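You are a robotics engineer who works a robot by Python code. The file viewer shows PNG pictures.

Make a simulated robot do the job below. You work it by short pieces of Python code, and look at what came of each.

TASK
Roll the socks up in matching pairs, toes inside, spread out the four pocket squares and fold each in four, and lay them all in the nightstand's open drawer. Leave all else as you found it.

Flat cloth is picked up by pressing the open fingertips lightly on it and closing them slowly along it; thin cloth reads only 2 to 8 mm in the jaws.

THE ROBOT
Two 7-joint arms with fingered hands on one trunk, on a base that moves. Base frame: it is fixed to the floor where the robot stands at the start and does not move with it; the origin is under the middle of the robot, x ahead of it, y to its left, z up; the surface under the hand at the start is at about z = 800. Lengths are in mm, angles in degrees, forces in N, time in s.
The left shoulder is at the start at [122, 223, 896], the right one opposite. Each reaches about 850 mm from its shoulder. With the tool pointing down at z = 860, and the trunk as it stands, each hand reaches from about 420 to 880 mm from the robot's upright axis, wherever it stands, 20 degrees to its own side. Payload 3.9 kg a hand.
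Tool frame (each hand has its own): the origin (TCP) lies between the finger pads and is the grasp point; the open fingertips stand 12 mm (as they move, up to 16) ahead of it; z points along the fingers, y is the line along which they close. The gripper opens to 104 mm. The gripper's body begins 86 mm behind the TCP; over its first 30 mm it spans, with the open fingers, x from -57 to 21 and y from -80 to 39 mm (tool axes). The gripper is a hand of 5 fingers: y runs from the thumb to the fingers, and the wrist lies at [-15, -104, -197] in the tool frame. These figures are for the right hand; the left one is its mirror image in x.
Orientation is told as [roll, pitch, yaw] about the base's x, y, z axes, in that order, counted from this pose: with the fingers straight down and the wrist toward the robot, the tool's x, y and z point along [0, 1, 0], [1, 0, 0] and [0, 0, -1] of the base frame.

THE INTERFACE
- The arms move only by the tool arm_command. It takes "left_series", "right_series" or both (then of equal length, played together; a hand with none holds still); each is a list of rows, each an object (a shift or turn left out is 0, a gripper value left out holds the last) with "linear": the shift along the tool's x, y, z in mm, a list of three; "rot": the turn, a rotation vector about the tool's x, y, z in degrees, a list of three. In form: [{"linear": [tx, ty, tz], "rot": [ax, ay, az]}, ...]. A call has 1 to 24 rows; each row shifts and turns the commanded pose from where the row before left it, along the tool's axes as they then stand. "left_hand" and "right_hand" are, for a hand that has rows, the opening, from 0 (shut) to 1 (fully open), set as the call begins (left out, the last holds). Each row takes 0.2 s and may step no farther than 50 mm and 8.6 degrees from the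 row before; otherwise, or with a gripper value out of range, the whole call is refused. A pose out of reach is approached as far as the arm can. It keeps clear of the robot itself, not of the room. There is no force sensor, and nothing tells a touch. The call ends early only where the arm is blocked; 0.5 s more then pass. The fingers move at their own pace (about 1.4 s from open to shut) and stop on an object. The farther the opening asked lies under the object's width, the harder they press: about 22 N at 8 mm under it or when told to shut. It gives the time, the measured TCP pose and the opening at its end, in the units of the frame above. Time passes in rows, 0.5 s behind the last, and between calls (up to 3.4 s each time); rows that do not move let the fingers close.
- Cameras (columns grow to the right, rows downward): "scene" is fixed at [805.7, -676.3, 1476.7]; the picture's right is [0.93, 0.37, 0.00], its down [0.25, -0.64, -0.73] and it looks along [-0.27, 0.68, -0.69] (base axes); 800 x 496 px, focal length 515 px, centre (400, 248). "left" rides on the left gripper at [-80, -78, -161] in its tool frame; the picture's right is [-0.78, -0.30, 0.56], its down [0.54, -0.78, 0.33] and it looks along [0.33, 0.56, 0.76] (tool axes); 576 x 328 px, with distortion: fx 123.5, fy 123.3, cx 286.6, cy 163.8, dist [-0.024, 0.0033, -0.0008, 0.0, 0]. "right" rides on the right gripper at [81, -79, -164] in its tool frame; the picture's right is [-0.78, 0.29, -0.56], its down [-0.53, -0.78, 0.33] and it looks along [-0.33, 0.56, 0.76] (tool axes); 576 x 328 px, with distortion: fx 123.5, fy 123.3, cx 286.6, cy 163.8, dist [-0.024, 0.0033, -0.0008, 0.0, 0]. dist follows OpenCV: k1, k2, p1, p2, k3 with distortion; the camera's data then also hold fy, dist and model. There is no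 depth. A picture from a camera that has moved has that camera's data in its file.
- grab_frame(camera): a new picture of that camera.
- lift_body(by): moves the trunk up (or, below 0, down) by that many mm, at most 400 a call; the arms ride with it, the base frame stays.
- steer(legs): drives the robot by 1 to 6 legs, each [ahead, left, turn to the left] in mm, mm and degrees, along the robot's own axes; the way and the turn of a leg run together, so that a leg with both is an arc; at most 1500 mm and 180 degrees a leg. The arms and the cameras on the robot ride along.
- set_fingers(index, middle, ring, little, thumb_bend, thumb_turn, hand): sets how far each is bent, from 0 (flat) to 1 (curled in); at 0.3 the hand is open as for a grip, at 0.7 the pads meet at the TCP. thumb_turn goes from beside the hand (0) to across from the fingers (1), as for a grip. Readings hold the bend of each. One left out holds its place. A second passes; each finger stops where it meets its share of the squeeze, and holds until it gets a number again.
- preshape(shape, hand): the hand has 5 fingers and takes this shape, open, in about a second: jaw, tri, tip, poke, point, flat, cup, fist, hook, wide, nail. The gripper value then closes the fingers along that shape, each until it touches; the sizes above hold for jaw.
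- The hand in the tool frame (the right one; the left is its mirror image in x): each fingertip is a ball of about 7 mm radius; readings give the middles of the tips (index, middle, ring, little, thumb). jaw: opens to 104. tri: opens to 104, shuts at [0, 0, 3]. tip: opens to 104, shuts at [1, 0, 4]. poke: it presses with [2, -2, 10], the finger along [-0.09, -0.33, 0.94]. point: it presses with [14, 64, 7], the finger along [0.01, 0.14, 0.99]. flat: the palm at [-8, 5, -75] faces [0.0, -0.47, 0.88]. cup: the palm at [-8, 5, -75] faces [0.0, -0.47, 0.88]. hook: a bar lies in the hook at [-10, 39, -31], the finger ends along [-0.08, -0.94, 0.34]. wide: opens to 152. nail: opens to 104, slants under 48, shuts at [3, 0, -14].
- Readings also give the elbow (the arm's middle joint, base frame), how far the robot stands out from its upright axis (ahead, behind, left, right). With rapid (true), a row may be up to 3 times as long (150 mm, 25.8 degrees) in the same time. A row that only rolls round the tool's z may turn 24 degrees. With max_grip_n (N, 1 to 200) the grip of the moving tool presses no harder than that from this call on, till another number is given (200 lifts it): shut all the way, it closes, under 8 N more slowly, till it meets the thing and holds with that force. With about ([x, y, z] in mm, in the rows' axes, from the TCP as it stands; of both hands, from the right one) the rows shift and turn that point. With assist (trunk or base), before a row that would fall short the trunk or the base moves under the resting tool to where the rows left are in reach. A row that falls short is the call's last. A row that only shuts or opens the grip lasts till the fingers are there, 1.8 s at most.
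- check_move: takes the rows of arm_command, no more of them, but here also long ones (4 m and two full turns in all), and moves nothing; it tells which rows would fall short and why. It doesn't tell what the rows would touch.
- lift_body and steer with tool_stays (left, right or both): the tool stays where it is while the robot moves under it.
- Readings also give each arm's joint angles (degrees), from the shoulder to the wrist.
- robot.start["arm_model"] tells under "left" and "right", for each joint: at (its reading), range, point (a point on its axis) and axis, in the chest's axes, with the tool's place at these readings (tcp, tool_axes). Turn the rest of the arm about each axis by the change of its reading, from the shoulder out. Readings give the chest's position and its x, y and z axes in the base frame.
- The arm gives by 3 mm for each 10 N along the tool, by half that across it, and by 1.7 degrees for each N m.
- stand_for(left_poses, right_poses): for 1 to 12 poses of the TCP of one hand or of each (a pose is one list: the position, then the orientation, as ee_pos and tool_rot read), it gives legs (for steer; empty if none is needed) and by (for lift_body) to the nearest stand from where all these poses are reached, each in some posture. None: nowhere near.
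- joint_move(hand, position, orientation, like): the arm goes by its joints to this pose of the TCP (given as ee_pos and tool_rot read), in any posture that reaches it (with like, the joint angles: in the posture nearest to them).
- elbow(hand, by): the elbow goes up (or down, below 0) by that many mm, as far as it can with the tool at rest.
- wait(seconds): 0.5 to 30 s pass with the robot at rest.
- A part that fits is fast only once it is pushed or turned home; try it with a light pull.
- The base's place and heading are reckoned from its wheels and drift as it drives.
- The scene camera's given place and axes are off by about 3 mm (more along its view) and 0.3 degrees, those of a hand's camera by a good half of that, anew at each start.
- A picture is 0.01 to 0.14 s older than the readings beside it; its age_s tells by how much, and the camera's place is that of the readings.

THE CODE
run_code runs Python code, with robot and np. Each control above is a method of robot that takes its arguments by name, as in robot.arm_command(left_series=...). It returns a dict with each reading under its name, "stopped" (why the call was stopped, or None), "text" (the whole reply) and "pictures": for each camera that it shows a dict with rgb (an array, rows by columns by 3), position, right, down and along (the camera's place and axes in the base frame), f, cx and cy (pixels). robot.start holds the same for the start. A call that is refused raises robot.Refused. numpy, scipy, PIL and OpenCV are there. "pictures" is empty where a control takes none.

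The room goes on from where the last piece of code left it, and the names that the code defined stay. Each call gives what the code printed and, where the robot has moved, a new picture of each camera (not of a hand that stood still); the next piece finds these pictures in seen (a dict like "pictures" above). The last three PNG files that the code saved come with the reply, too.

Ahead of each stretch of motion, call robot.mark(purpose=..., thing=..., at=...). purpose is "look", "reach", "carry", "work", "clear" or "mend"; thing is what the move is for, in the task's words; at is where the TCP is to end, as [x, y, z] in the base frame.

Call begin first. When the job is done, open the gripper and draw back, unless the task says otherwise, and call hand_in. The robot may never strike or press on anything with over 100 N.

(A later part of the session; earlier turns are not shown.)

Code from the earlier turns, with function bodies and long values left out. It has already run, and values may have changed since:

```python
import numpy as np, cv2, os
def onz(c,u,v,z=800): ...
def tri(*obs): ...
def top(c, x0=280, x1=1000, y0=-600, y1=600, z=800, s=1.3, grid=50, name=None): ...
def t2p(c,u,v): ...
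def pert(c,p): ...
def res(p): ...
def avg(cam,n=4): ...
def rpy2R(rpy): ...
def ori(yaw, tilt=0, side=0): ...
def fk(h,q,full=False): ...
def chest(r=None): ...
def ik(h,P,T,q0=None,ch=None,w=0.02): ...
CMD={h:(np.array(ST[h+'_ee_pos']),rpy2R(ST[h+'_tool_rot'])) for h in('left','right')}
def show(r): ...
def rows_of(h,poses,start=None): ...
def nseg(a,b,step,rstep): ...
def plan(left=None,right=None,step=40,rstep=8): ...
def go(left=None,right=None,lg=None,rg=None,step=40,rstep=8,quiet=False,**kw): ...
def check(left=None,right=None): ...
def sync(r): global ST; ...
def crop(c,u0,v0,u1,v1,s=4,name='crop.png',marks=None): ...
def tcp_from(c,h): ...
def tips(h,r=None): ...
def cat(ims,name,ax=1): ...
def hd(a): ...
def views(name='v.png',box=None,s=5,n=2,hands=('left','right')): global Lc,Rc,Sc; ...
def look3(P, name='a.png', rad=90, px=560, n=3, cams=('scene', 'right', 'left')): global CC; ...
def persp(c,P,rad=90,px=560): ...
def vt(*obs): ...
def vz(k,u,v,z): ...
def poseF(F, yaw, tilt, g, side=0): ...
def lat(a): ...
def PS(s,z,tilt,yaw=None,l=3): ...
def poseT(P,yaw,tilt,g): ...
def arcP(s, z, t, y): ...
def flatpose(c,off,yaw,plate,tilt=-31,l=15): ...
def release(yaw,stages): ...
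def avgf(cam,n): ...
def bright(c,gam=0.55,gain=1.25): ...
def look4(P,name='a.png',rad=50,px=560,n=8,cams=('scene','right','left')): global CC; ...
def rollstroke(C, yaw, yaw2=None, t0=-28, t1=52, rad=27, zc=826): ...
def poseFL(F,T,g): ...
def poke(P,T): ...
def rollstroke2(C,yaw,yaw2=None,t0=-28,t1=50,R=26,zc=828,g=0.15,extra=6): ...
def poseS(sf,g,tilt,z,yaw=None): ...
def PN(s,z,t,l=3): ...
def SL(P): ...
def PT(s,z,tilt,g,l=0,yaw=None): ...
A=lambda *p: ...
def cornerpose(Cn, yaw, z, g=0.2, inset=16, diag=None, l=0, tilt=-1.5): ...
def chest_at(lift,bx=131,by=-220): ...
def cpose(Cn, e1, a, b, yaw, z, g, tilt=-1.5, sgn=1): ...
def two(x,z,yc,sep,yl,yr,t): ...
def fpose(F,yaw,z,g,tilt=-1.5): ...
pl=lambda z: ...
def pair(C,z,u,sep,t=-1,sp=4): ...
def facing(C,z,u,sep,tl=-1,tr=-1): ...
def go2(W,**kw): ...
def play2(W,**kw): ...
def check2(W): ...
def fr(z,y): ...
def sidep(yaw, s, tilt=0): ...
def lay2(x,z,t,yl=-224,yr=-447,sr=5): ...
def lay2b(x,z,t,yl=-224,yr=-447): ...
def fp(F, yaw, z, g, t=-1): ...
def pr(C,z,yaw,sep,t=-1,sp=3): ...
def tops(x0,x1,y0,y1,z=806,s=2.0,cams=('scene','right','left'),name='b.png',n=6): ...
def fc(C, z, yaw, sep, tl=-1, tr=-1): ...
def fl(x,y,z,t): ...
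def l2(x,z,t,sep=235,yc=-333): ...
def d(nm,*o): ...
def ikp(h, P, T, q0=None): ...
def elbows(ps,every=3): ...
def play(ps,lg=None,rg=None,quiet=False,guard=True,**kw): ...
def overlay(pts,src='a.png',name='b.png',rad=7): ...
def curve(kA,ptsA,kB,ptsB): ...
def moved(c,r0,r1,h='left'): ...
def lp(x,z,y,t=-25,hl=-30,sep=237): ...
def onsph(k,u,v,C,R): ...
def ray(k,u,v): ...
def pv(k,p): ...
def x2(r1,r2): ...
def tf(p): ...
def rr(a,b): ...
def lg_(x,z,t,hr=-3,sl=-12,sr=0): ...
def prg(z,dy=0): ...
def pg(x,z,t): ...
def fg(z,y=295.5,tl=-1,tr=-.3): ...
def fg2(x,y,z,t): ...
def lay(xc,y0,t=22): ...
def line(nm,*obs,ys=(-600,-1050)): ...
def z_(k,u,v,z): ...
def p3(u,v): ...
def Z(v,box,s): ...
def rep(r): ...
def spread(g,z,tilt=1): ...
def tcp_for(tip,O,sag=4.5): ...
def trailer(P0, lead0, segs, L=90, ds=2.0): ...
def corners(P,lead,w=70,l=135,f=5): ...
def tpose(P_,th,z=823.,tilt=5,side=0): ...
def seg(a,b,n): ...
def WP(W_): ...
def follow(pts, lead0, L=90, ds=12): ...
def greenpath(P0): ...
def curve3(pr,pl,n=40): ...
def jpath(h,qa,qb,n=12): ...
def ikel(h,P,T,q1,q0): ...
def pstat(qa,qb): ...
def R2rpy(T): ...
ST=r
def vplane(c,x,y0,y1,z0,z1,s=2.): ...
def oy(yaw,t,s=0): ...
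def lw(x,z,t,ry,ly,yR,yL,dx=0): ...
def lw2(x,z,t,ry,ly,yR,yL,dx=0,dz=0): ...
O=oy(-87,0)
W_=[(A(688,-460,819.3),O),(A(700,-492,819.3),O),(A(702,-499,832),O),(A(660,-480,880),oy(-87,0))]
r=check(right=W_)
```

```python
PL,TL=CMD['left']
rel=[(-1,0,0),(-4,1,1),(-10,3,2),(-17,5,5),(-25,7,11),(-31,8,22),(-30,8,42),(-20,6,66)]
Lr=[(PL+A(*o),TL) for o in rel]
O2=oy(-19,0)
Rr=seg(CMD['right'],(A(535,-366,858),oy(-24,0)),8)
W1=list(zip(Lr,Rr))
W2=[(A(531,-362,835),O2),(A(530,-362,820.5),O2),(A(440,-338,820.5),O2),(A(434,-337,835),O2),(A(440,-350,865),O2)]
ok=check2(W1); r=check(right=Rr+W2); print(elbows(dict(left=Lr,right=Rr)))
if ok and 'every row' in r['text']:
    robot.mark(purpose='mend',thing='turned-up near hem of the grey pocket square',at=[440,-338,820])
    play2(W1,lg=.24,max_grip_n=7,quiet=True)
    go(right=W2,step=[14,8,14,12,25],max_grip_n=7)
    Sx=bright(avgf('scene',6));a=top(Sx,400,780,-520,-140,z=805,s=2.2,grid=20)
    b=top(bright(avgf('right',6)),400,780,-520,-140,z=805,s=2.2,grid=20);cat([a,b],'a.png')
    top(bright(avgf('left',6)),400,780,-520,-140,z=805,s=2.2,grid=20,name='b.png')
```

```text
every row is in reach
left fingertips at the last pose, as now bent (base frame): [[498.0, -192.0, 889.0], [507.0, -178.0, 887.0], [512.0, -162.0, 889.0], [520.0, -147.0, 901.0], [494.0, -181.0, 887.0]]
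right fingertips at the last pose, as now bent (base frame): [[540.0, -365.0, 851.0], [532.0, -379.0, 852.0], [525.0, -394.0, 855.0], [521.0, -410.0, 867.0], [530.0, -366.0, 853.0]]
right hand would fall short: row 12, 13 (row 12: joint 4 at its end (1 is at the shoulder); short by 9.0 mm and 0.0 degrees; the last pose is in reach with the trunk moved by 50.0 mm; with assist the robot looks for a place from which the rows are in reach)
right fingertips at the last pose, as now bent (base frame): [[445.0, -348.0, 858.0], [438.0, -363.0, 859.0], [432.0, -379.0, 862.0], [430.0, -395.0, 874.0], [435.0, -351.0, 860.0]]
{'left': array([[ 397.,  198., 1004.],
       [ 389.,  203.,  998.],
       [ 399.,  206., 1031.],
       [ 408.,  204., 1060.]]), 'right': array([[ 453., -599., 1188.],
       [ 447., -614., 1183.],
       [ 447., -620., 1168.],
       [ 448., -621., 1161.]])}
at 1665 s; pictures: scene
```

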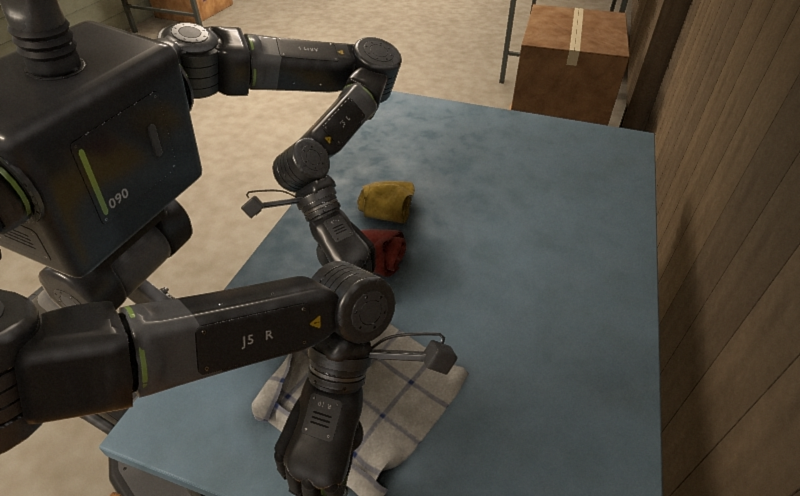

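```python
W2=[(A(531,-362,835),O2),(A(530,-362,820.5),O2),(A(443,-339,820.5),oy(-19,10)),(A(438,-338,835),oy(-19,13)),(A(462,-365,865),oy(-19,10))]
r=check(right=Rr+W2)
if ok and 'every row' in r['text']:
    robot.mark(purpose='mend',thing='turned-up near hem of the grey pocket square',at=[443,-339,820])
    play2(W1,lg=.24,max_grip_n=7,quiet=True)
    go(right=W2,step=[14,8,14,12,25],max_grip_n=7)
    Sx=bright(avgf('scene',6));a=top(Sx,400,780,-520,-140,z=805,s=2.2,grid=20)
    b=top(bright(avgf('right',6)),400,780,-520,-140,z=805,s=2.2,grid=20);cat([a,b],'a.png')
    top(bright(avgf('left',6)),400,780,-520,-140,z=805,s=2.2,grid=20,name='b.png')
```

```text
every row is in reach
right fingertips at the last pose, as now bent (base frame): [[466.0, -363.0, 857.0], [459.0, -378.0, 859.0], [454.0, -394.0, 863.0], [454.0, -410.0, 875.0], [456.0, -366.0, 861.0]]
t 1670.7 stopped None
left [499.6, -186.0, 892.8] [-4.7, -8.0, -27.0] w 23.8 err [-0.4  0.   0.8] bend [0.6, 0.61, 0.61, 0.6, 0.61, 1.0] q [90, 47, -91, 143, 41, -72, 78]
right [460.9, -366.9, 862.6] [-3.0, 10.2, -19.1] w 0.0 err [-1.1 -1.9 -2.4] bend [0.7, 0.71, 0.71, 0.71, 0.7, 1.0] q [115, 32, -115, 140, 69, -86, 126]
at 1671 s; pictures: scene, right, left, a.png, b.png
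```

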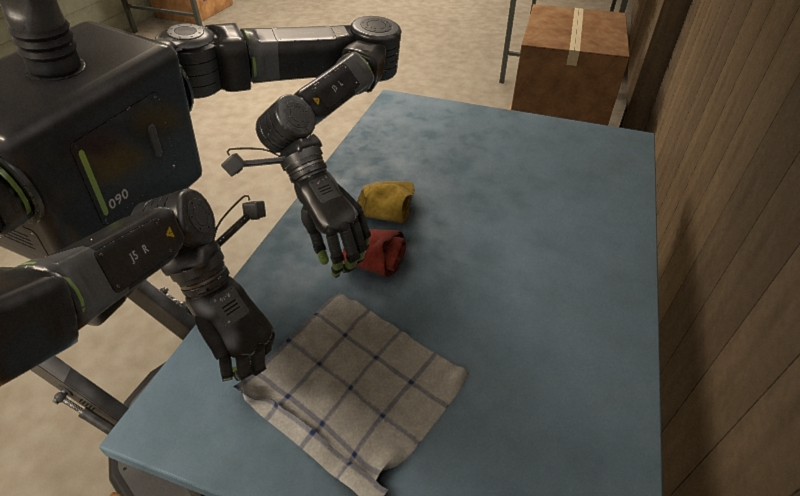

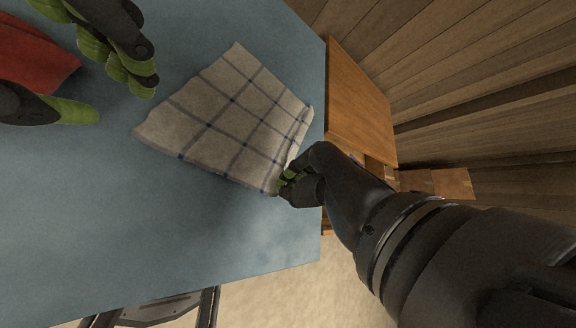

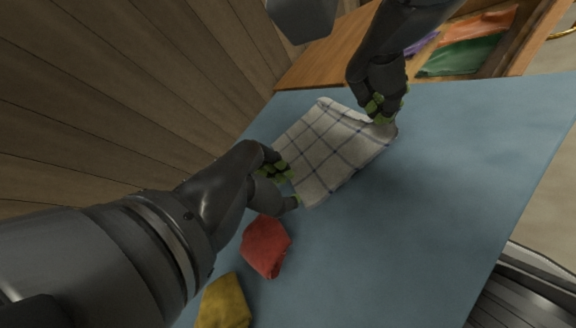

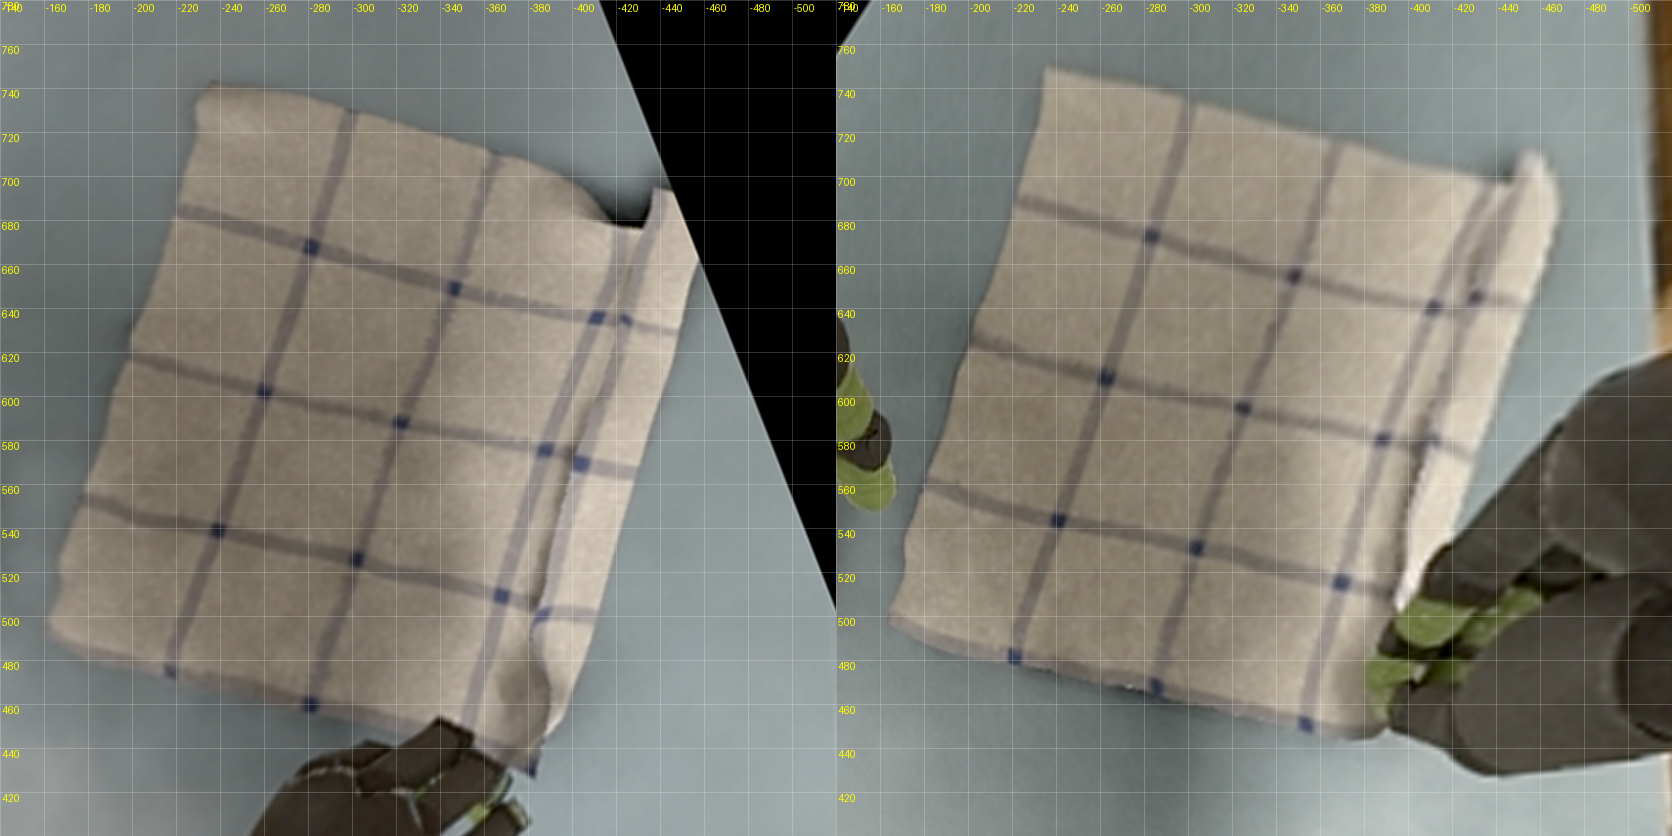

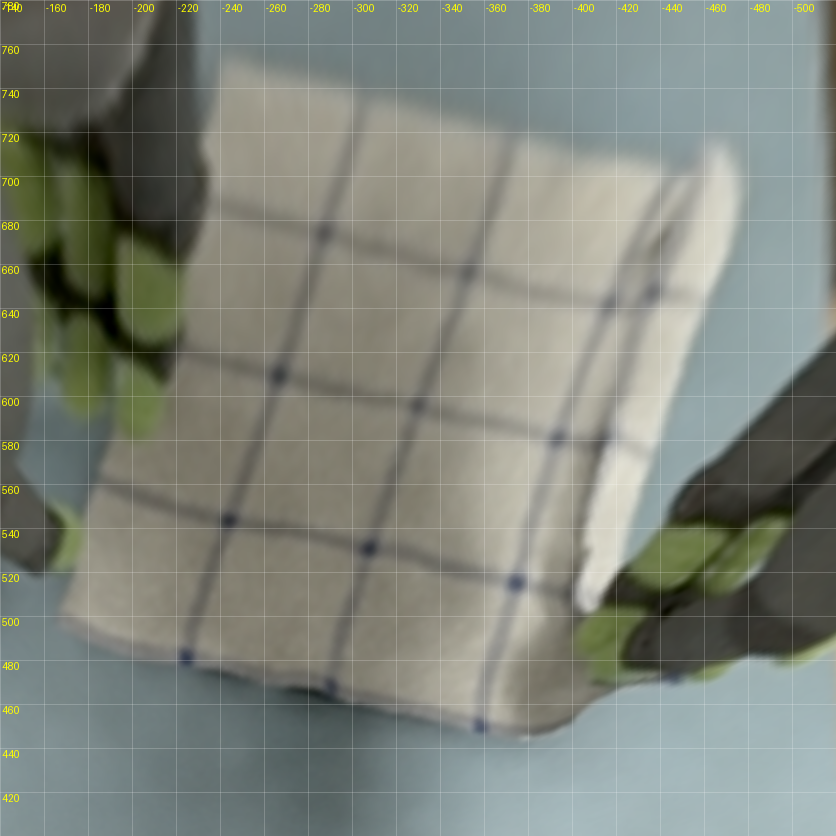

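```python
def hb(s_,o): # s along the third stripe from its near crossing, o outward
    return A(515,-370,0)+A(.954,-.3,0)*s_+A(-.3,-.954,0)*o
zz=A(0,0,819.3)
W_=[(hb(-48,4)+A(0,0,840),oy(-35,10)),(hb(-46,6)+zz,oy(-42,9)),(hb(-42,36)+zz,oy(-50,9)),(hb(0,42)+zz,oy(-58,6)),(hb(70,42)+zz,oy(-68,2)),(hb(140,44)+zz,oy(-72,0)),(hb(175,56)+zz,oy(-72,0)),(hb(200,72)+zz,oy(-72,0)),(hb(200,76)+A(0,0,835),oy(-68,0)),(hb(150,60)+A(0,0,872),oy(-50,0))]
print([w[0].round().tolist() for w in W_])
r=check(right=W_)
if 'every row' in r['text']:
    robot.mark(purpose='mend',thing='rolled right hem of the grey pocket square',at=W_[7][0].round().tolist())
    go(right=W_[:5],step=[15,10,12,12,13],max_grip_n=7)
    Sx=bright(avgf('scene',6));a=top(Sx,400,780,-520,-140,z=805,s=2.2,grid=20)
    b=top(bright(avgf('right',6)),400,780,-520,-140,z=805,s=2.2,grid=20);cat([a,b],'a.png')
    top(bright(avgf('left',6)),400,780,-520,-140,z=805,s=2.2,grid=20,name='b.png')
```

```text
[[468.0, -359.0, 840.0], [469.0, -362.0, 819.0], [464.0, -392.0, 819.0], [502.0, -410.0, 819.0], [569.0, -431.0, 819.0], [635.0, -454.0, 819.0], [665.0, -476.0, 819.0], [684.0, -499.0, 819.0], [683.0, -503.0, 835.0], [640.0, -472.0, 872.0]]
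every row is in reach
right fingertips at the last pose, as now bent (base frame): [[646.0, -474.0, 864.0], [632.0, -484.0, 865.0], [620.0, -494.0, 868.0], [610.0, -506.0, 880.0], [636.0, -471.0, 866.0]]
t 1674.7 stopped None
left [499.4, -186.2, 893.2] [-4.6, -8.1, -27.0] w 23.8 err [-0.6 -0.2  1.2] bend [0.6, 0.61, 0.61, 0.6, 0.61, 1.0] q [90, 47, -91, 143, 41, -72, 78]
right [567.5, -433.4, 815.6] [-1.8, 1.3, -68.0] w 0.0 err [-1.7 -2.3 -3.7] bend [0.7, 0.71, 0.71, 0.71, 0.7, 1.0] q [108, 28, -120, 113, 74, -95, 152]
at 1675 s; pictures: scene, right, a.png, b.png
```

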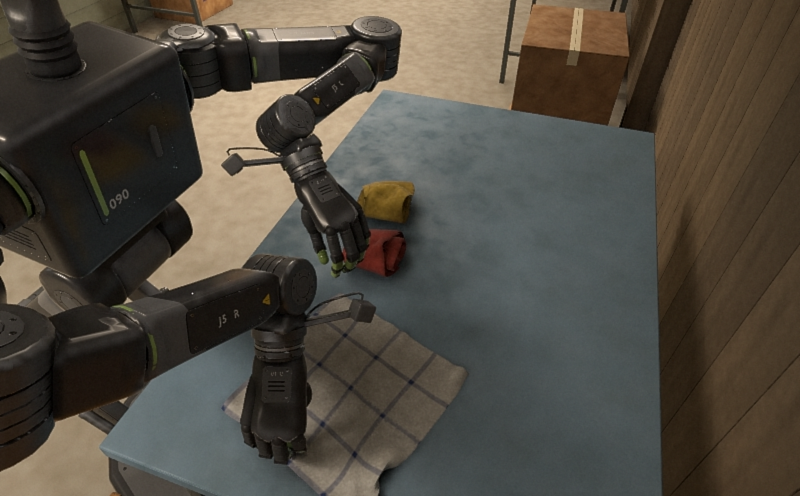

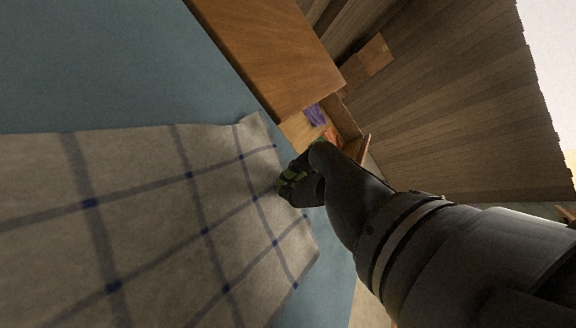

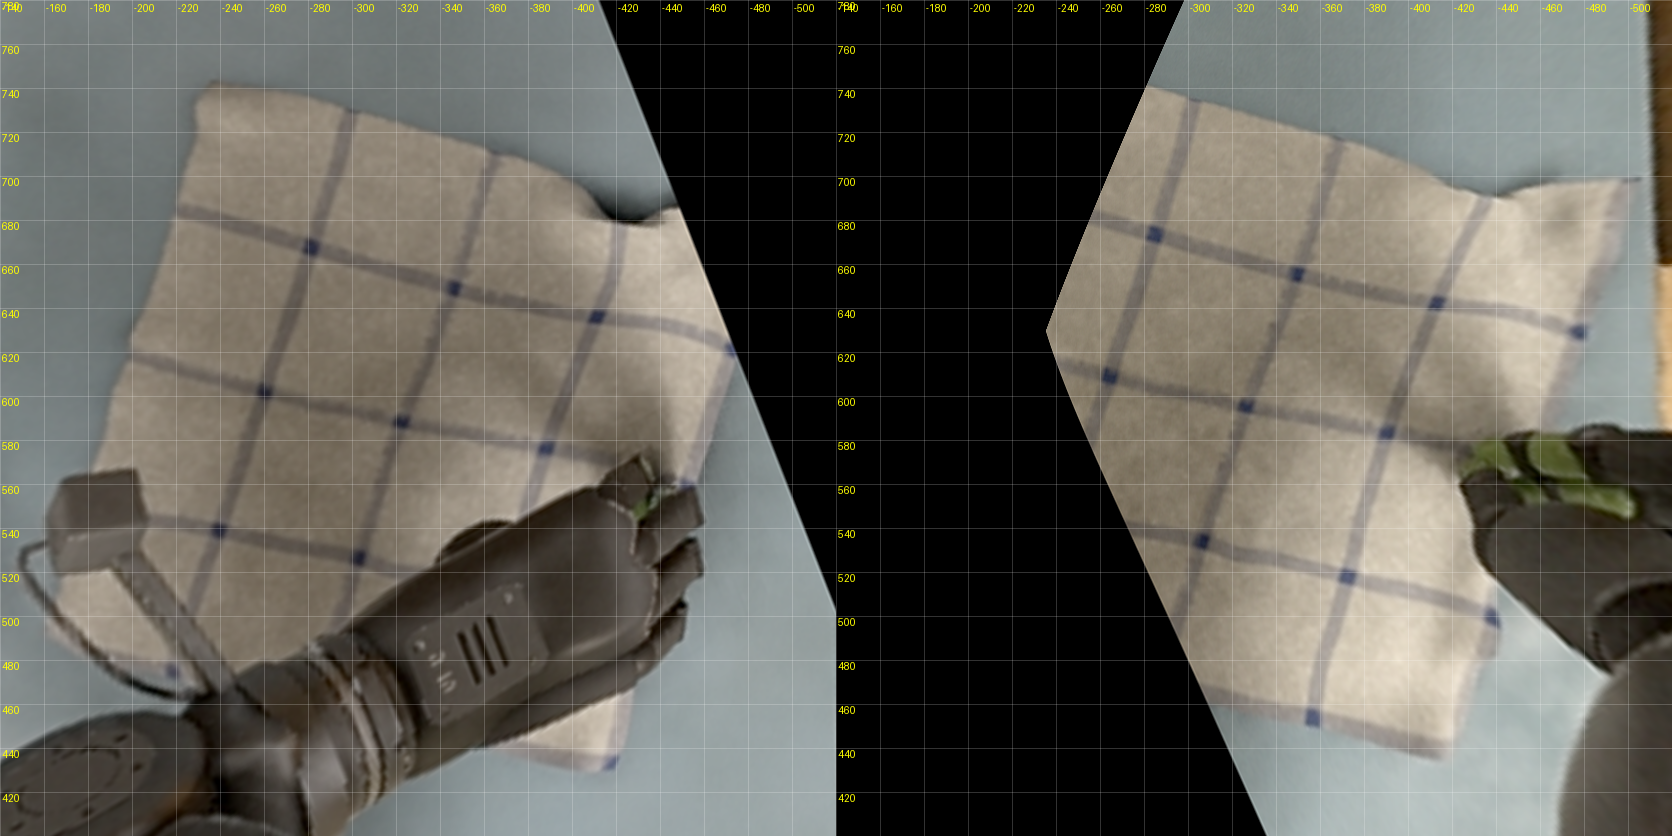

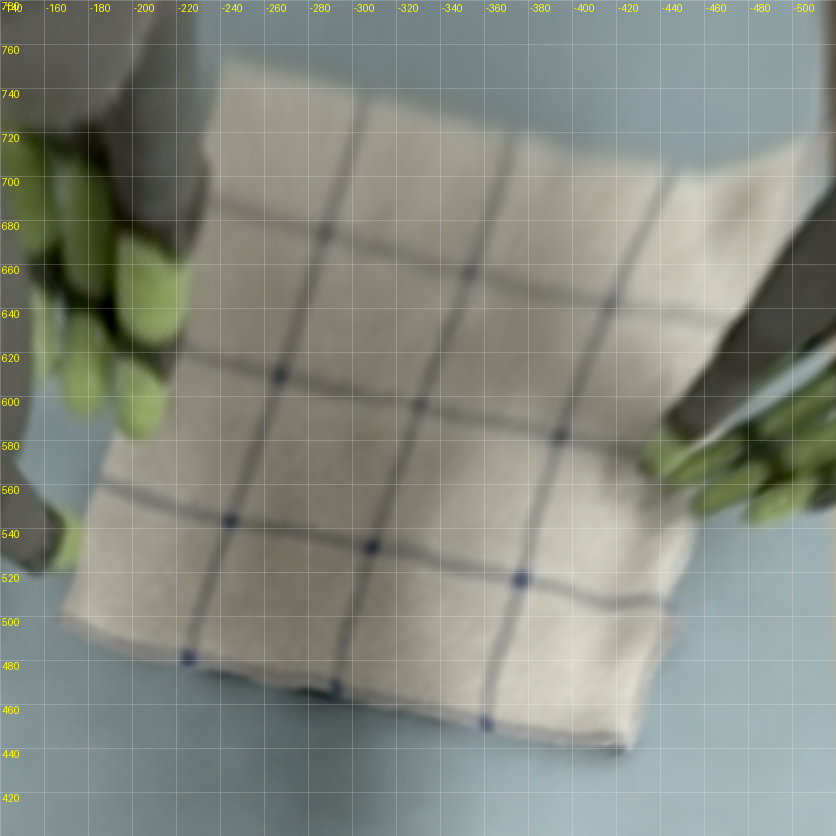

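```python
W_=[((A(530,-195,888),oy(-25,-3,-5)),(A(568,-433,832),oy(-64,1))),((A(617,-226,860),ori(-20,-1)),(A(569,-429,860),ori(-12,0.2)))]
ok=check2(W_)
if ok:
    robot.mark(purpose='reach',thing='middle line of the grey pocket square',at=[569,-429,814])
    play2(W_[:1],max_grip_n=7,quiet=True) if False else None
    go2(W_,step=[20,25],lg=.46,rg=.46,max_grip_n=7)
    Sx=bright(avgf('scene',6));a=top(Sx,400,780,-520,-140,z=805,s=2.2,grid=20)
    b=top(bright(avgf('right',10)),400,780,-520,-140,z=805,s=2.2,grid=20);cat([a,b],'a.png')
    top(bright(avgf('left',10)),400,780,-520,-140,z=805,s=2.2,grid=20,name='b.png')
    print(tips('left').round(1),tips('right').round(1))
```

```text
every row is in reach
left fingertips at the last pose, as now bent (base frame): [[634.0, -238.0, 857.0], [639.0, -222.0, 857.0], [645.0, -207.0, 861.0], [652.0, -193.0, 873.0], [597.0, -219.0, 857.0]]
right fingertips at the last pose, as now bent (base frame): [[573.0, -426.0, 853.0], [568.0, -443.0, 853.0], [565.0, -458.0, 856.0], [564.0, -475.0, 868.0], [563.0, -430.0, 855.0]]
t 1677.0 stopped None
left [616.3, -227.3, 860.7] [-0.3, -0.8, -20.0] w 45.2 err [-0.7 -1.3  0.7] bend [0.52, 0.51, 0.52, 0.52, 0.53, 1.0] q [91, 30, -92, 113, 49, -72, 70]
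right [567.7, -432.5, 856.2] [0.2, 0.6, -11.9] w 46.2 err [-1.3 -3.5 -3.8] bend [0.51, 0.52, 0.51, 0.52, 0.52, 1.0] q [117, 47, -124, 130, 50, -72, 105]
[[ 643.5 -243.2  858.3]
 [ 648.5 -227.6  857.1]
 [ 655.  -213.1  861. ]
 [ 662.3 -197.9  873.5]
 [ 587.5 -216.7  857.2]] [[ 598.9 -433.2  851.6]
 [ 596.4 -449.4  852. ]
 [ 593.8 -466.4  854.3]
 [ 591.7 -479.9  867.3]
 [ 536.5 -426.   853.4]]
at 1677 s; pictures: scene, right, left, a.png, b.png
```

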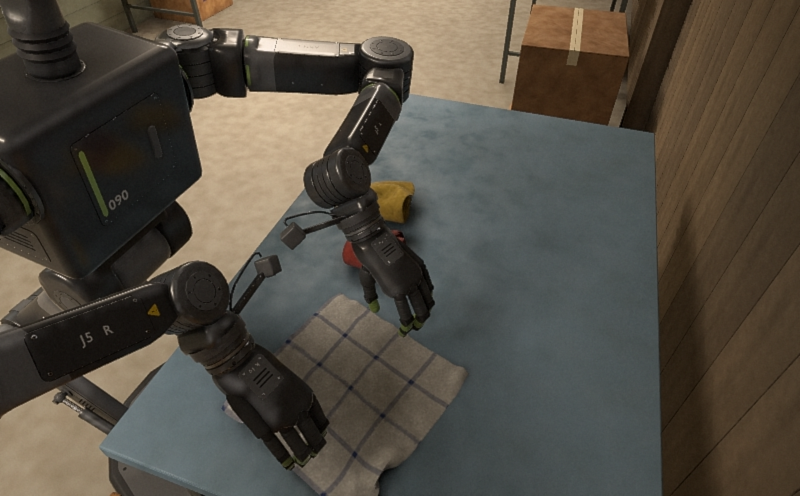

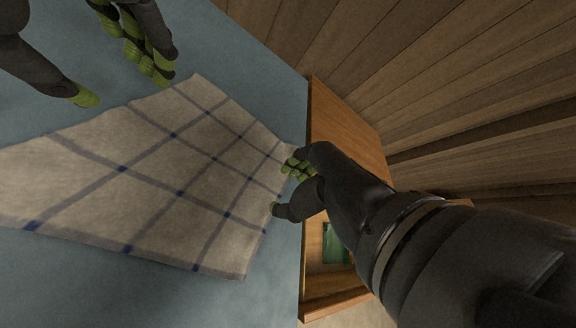

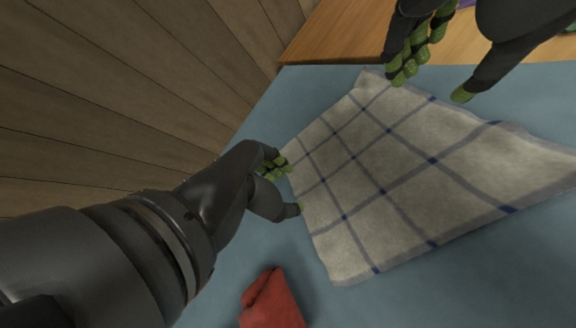

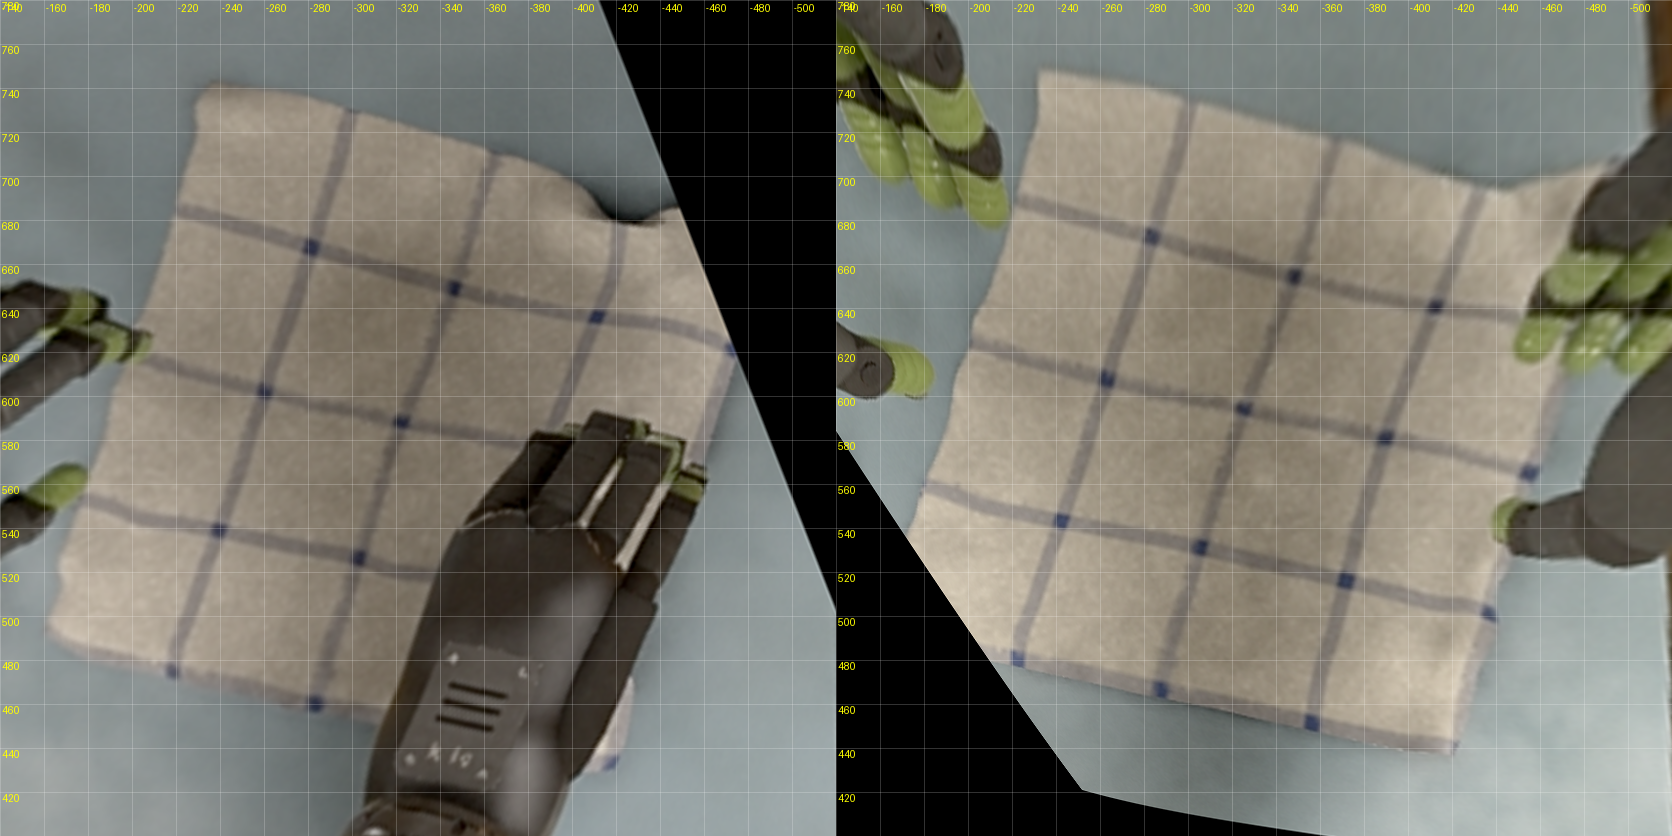

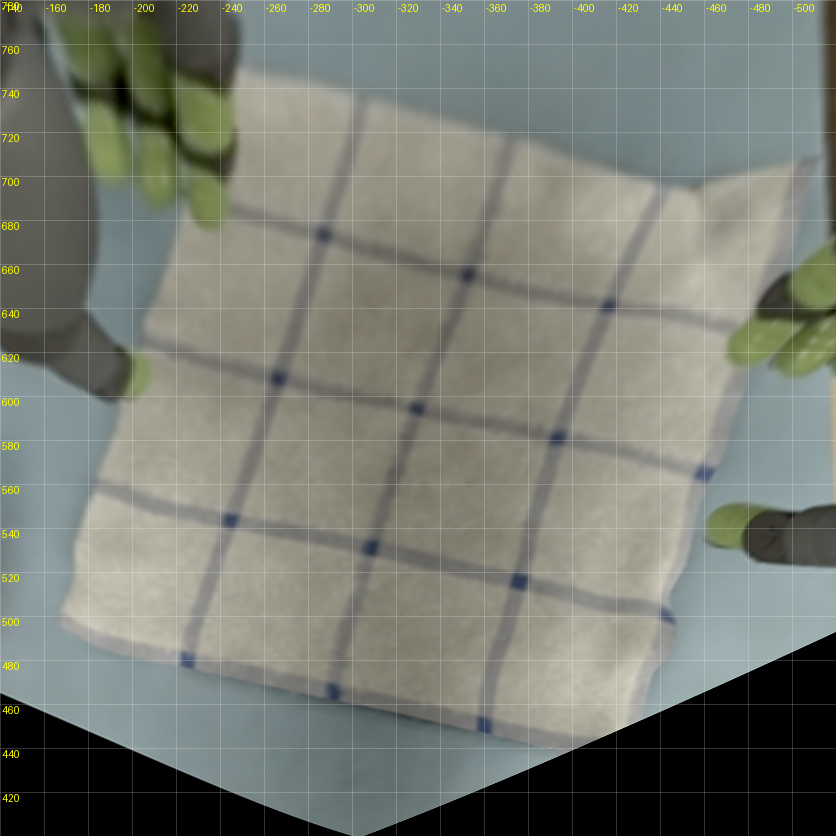

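```python
def p1(z,dy=0): return ((A(616,-225,z)+A(.24,.97,0)*dy,ori(-19,-.6)),(A(568.5,-429.5,z+3.4)-A(.24,.97,0)*dy,ori(-13,-.2)))
robot.mark(purpose='reach',thing='middle line of the grey pocket square',at=[568,-430,814])
go2([p1(824),p1(810.8)],step=[14,7],max_grip_n=7)
play2([p1(810.8)]*9,lg=0,rg=0,max_grip_n=7)
robot.mark(purpose='work',thing='first fold of the grey pocket square',at=[568,-431,856])
play2([p1(810.8+z,z/42*1.5) for z in (4,8,13,20,30,42)],max_grip_n=7)
look4(A(616,-225,838),'a.png',rad=60,px=620,n=8)
look4(A(567,-433,838),'b.png',rad=60,px=620,n=8)
look4(A(592,-328,830),'c.png',rad=170,px=620,n=8)
```

```text
t 1678.5 stopped None
left [615.0, -226.0, 812.3] [0.1, -0.4, -18.9] w 45.5 err [-1.  -1.   1.5] bend [0.52, 0.51, 0.52, 0.52, 0.53, 1.0] q [86, 29, -95, 110, 42, -70, 73]
right [567.3, -432.3, 812.4] [0.6, -0.1, -12.8] w 46.5 err [-1.2 -2.8 -1.8] bend [0.52, 0.52, 0.51, 0.52, 0.52, 1.0] q [109, 46, -126, 128, 41, -72, 110]
t 1680.9 stopped None
left [614.8, -225.9, 812.9] [0.0, -0.4, -18.9] w 0.0 err [-1.2 -0.9  2.1] bend [0.7, 0.7, 0.72, 0.72, 0.7, 1.0] q [86, 29, -95, 110, 42, -70, 73]
right [567.5, -431.4, 813.3] [0.7, 0.1, -12.8] w 0.0 err [-1.  -1.9 -0.9] bend [0.7, 0.71, 0.72, 0.72, 0.7, 1.0] q [109, 46, -125, 128, 42, -72, 110]
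t 1683.6 stopped None
left [616.6, -223.4, 853.4] [0.1, -0.4, -18.9] w 0.0 err [0.2 0.1 0.6] bend [0.7, 0.71, 0.72, 0.72, 0.7, 1.0] q [90, 30, -93, 112, 48, -72, 71]
right [566.9, -433.3, 852.0] [0.6, 0.1, -12.8] w 0.0 err [-1.2 -2.3 -4.2] bend [0.7, 0.71, 0.72, 0.72, 0.7, 1.0] q [116, 47, -124, 131, 49, -73, 106]
at 1684 s; pictures: scene, right, left, a.png, b.png, c.png
```

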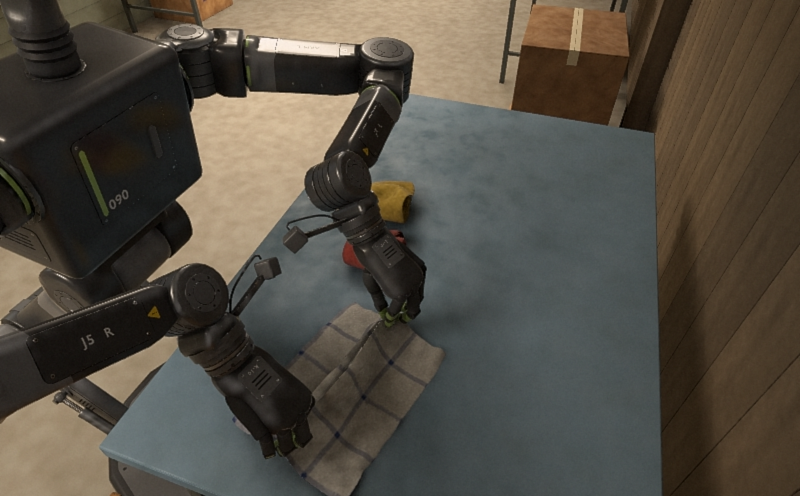

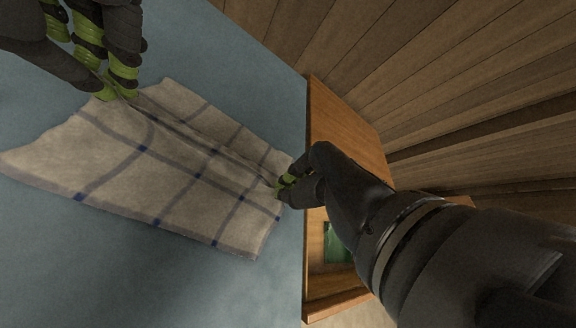

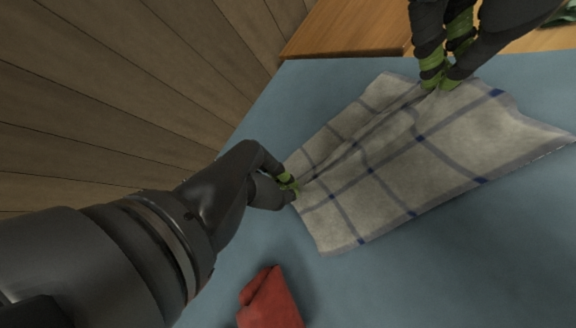

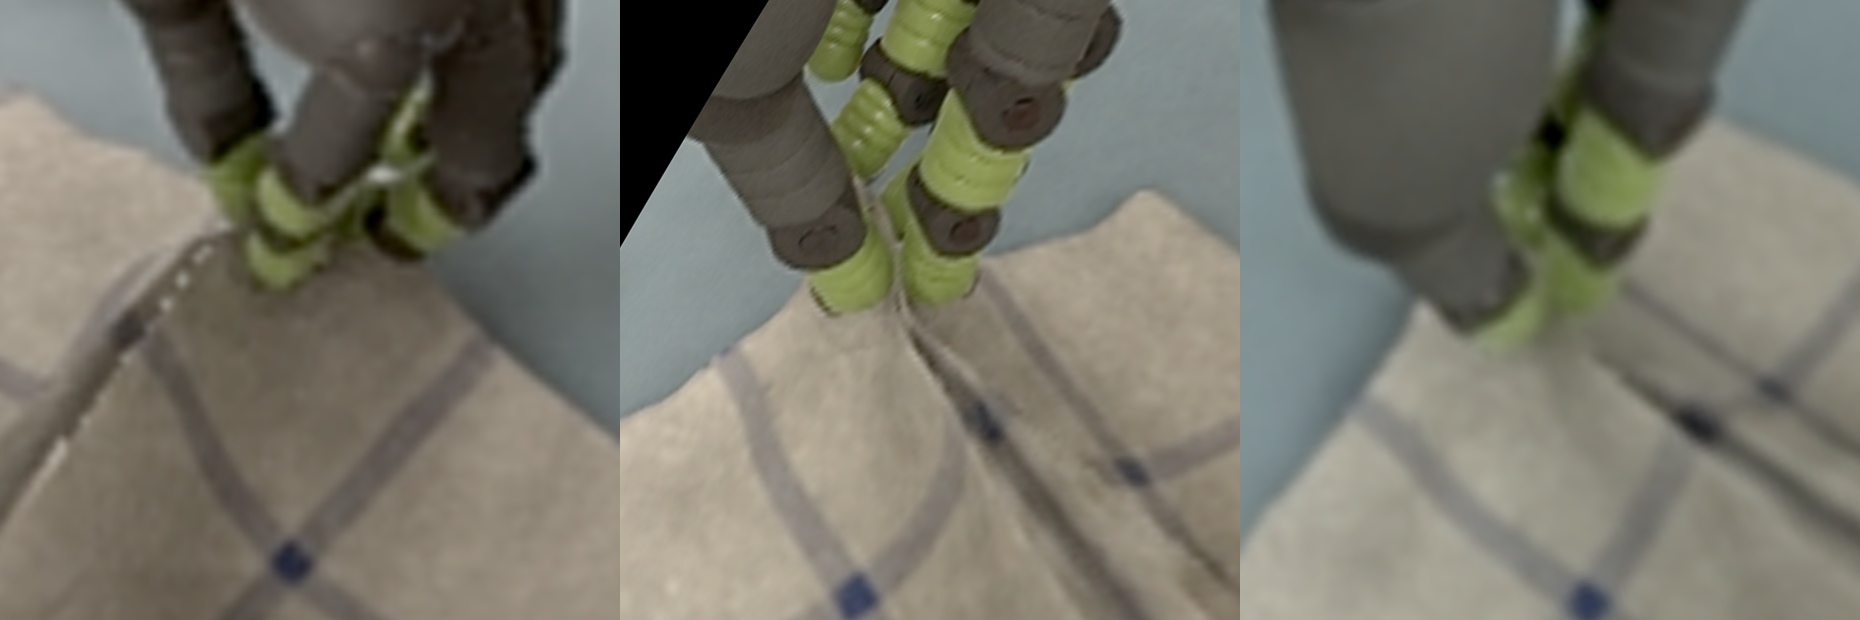

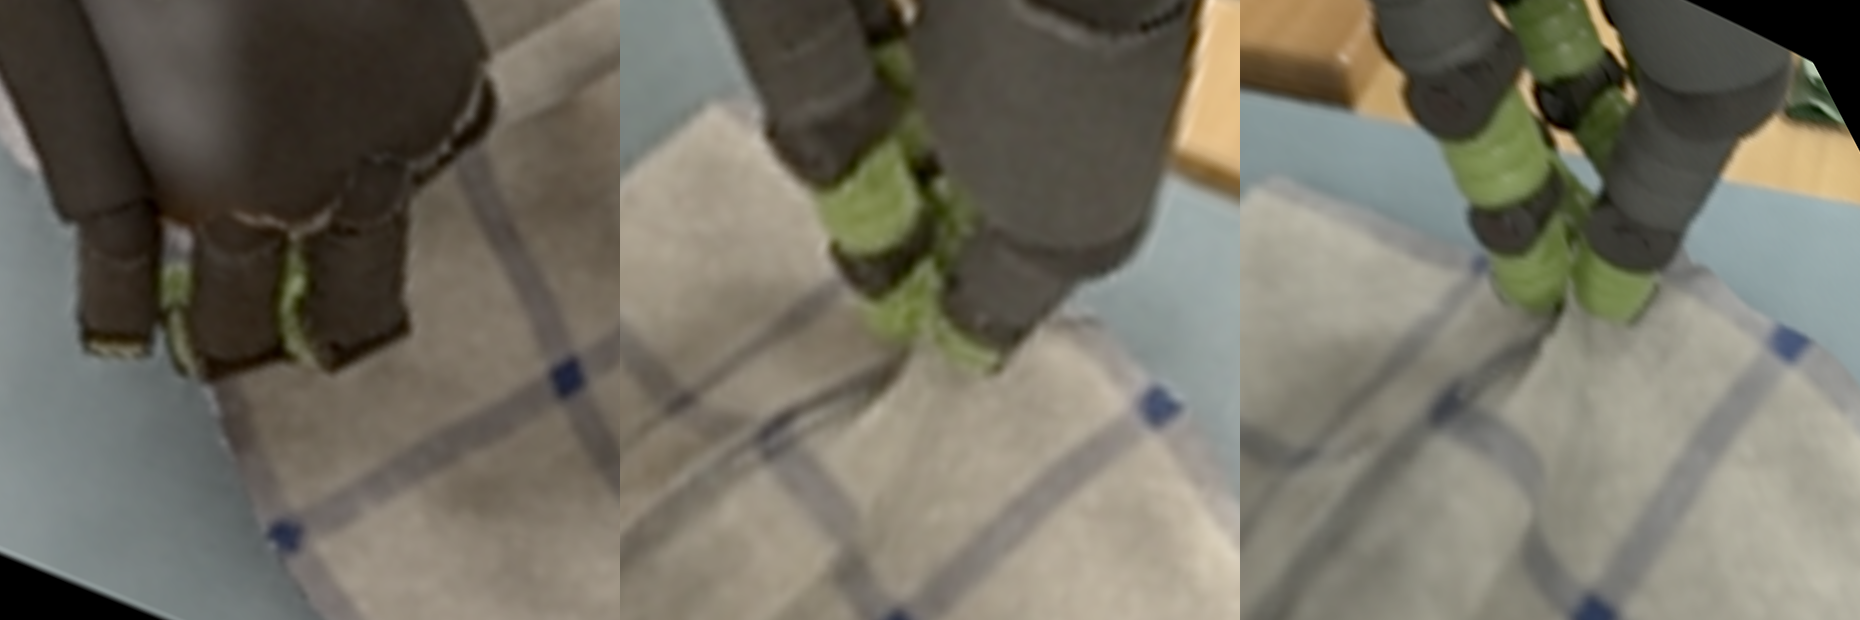

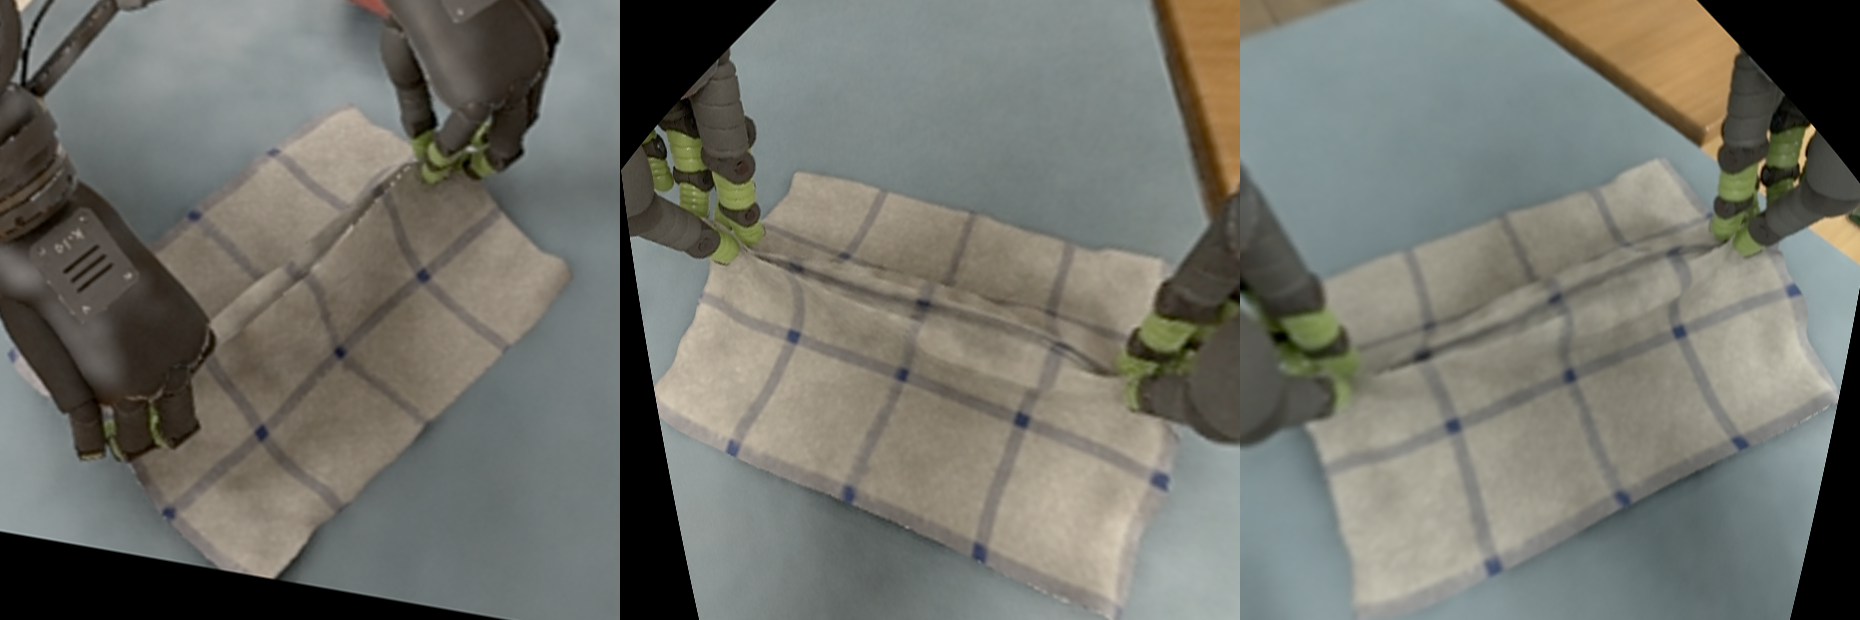

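```python
def pf(xc,yc,z,a,t,sep=218):
    u=A(-np.sin(np.radians(a)),np.cos(np.radians(a)),0)
    c_=A(xc,yc,z)
    return ((c_+u*sep/2,ori(a-3,t)),(c_-u*(sep/2-2.5)+A(1,0,3.6),ori(a+3,t)))
print(CMD['left'][0],CMD['right'][0],np.linalg.norm(np.array(ST['left_ee_pos'])-ST['right_ee_pos']))
W_=[pf(590,-326,900,-12,0,217),pf(580,-312,940,-6,1),pf(566,-300,965,0,3)]
if check2(W_):
    robot.mark(purpose='work',thing='first fold of the grey pocket square',at=W_[-1][1][0].round().tolist())
    go2(W_,step=18,max_grip_n=7)
    for i in range(2): look4(A(566,-300,900),'a.png',rad=160,px=620,n=8)
```

```text
[ 616.36  -223.545  852.8  ] [ 568.14  -430.955  856.2  ] 215.70827522373824
every row is in reach
left fingertips at the last pose, as now bent (base frame): [[567.0, -197.0, 961.0], [571.0, -181.0, 961.0], [567.0, -164.0, 965.0], [571.0, -148.0, 977.0], [554.0, -191.0, 962.0]]
right fingertips at the last pose, as now bent (base frame): [[566.0, -403.0, 962.0], [569.0, -420.0, 960.0], [567.0, -437.0, 965.0], [571.0, -451.0, 977.0], [555.0, -411.0, 962.0]]
t 1686.6 stopped None
left [566.3, -191.7, 965.2] [0.0, 3.3, -3.0] w 0.0 err [ 0.3 -0.7  0.2] bend [0.7, 0.71, 0.72, 0.72, 0.7, 1.0] q [102, 31, -83, 121, 66, -94, 86]
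right [565.6, -409.0, 965.2] [0.7, 3.0, 2.9] w 0.0 err [-1.4 -2.5 -3.4] bend [0.7, 0.71, 0.72, 0.72, 0.7, 1.0] q [131, 50, -116, 128, 75, -67, 78]
at 1687 s; pictures: scene, right, left, a.png
```

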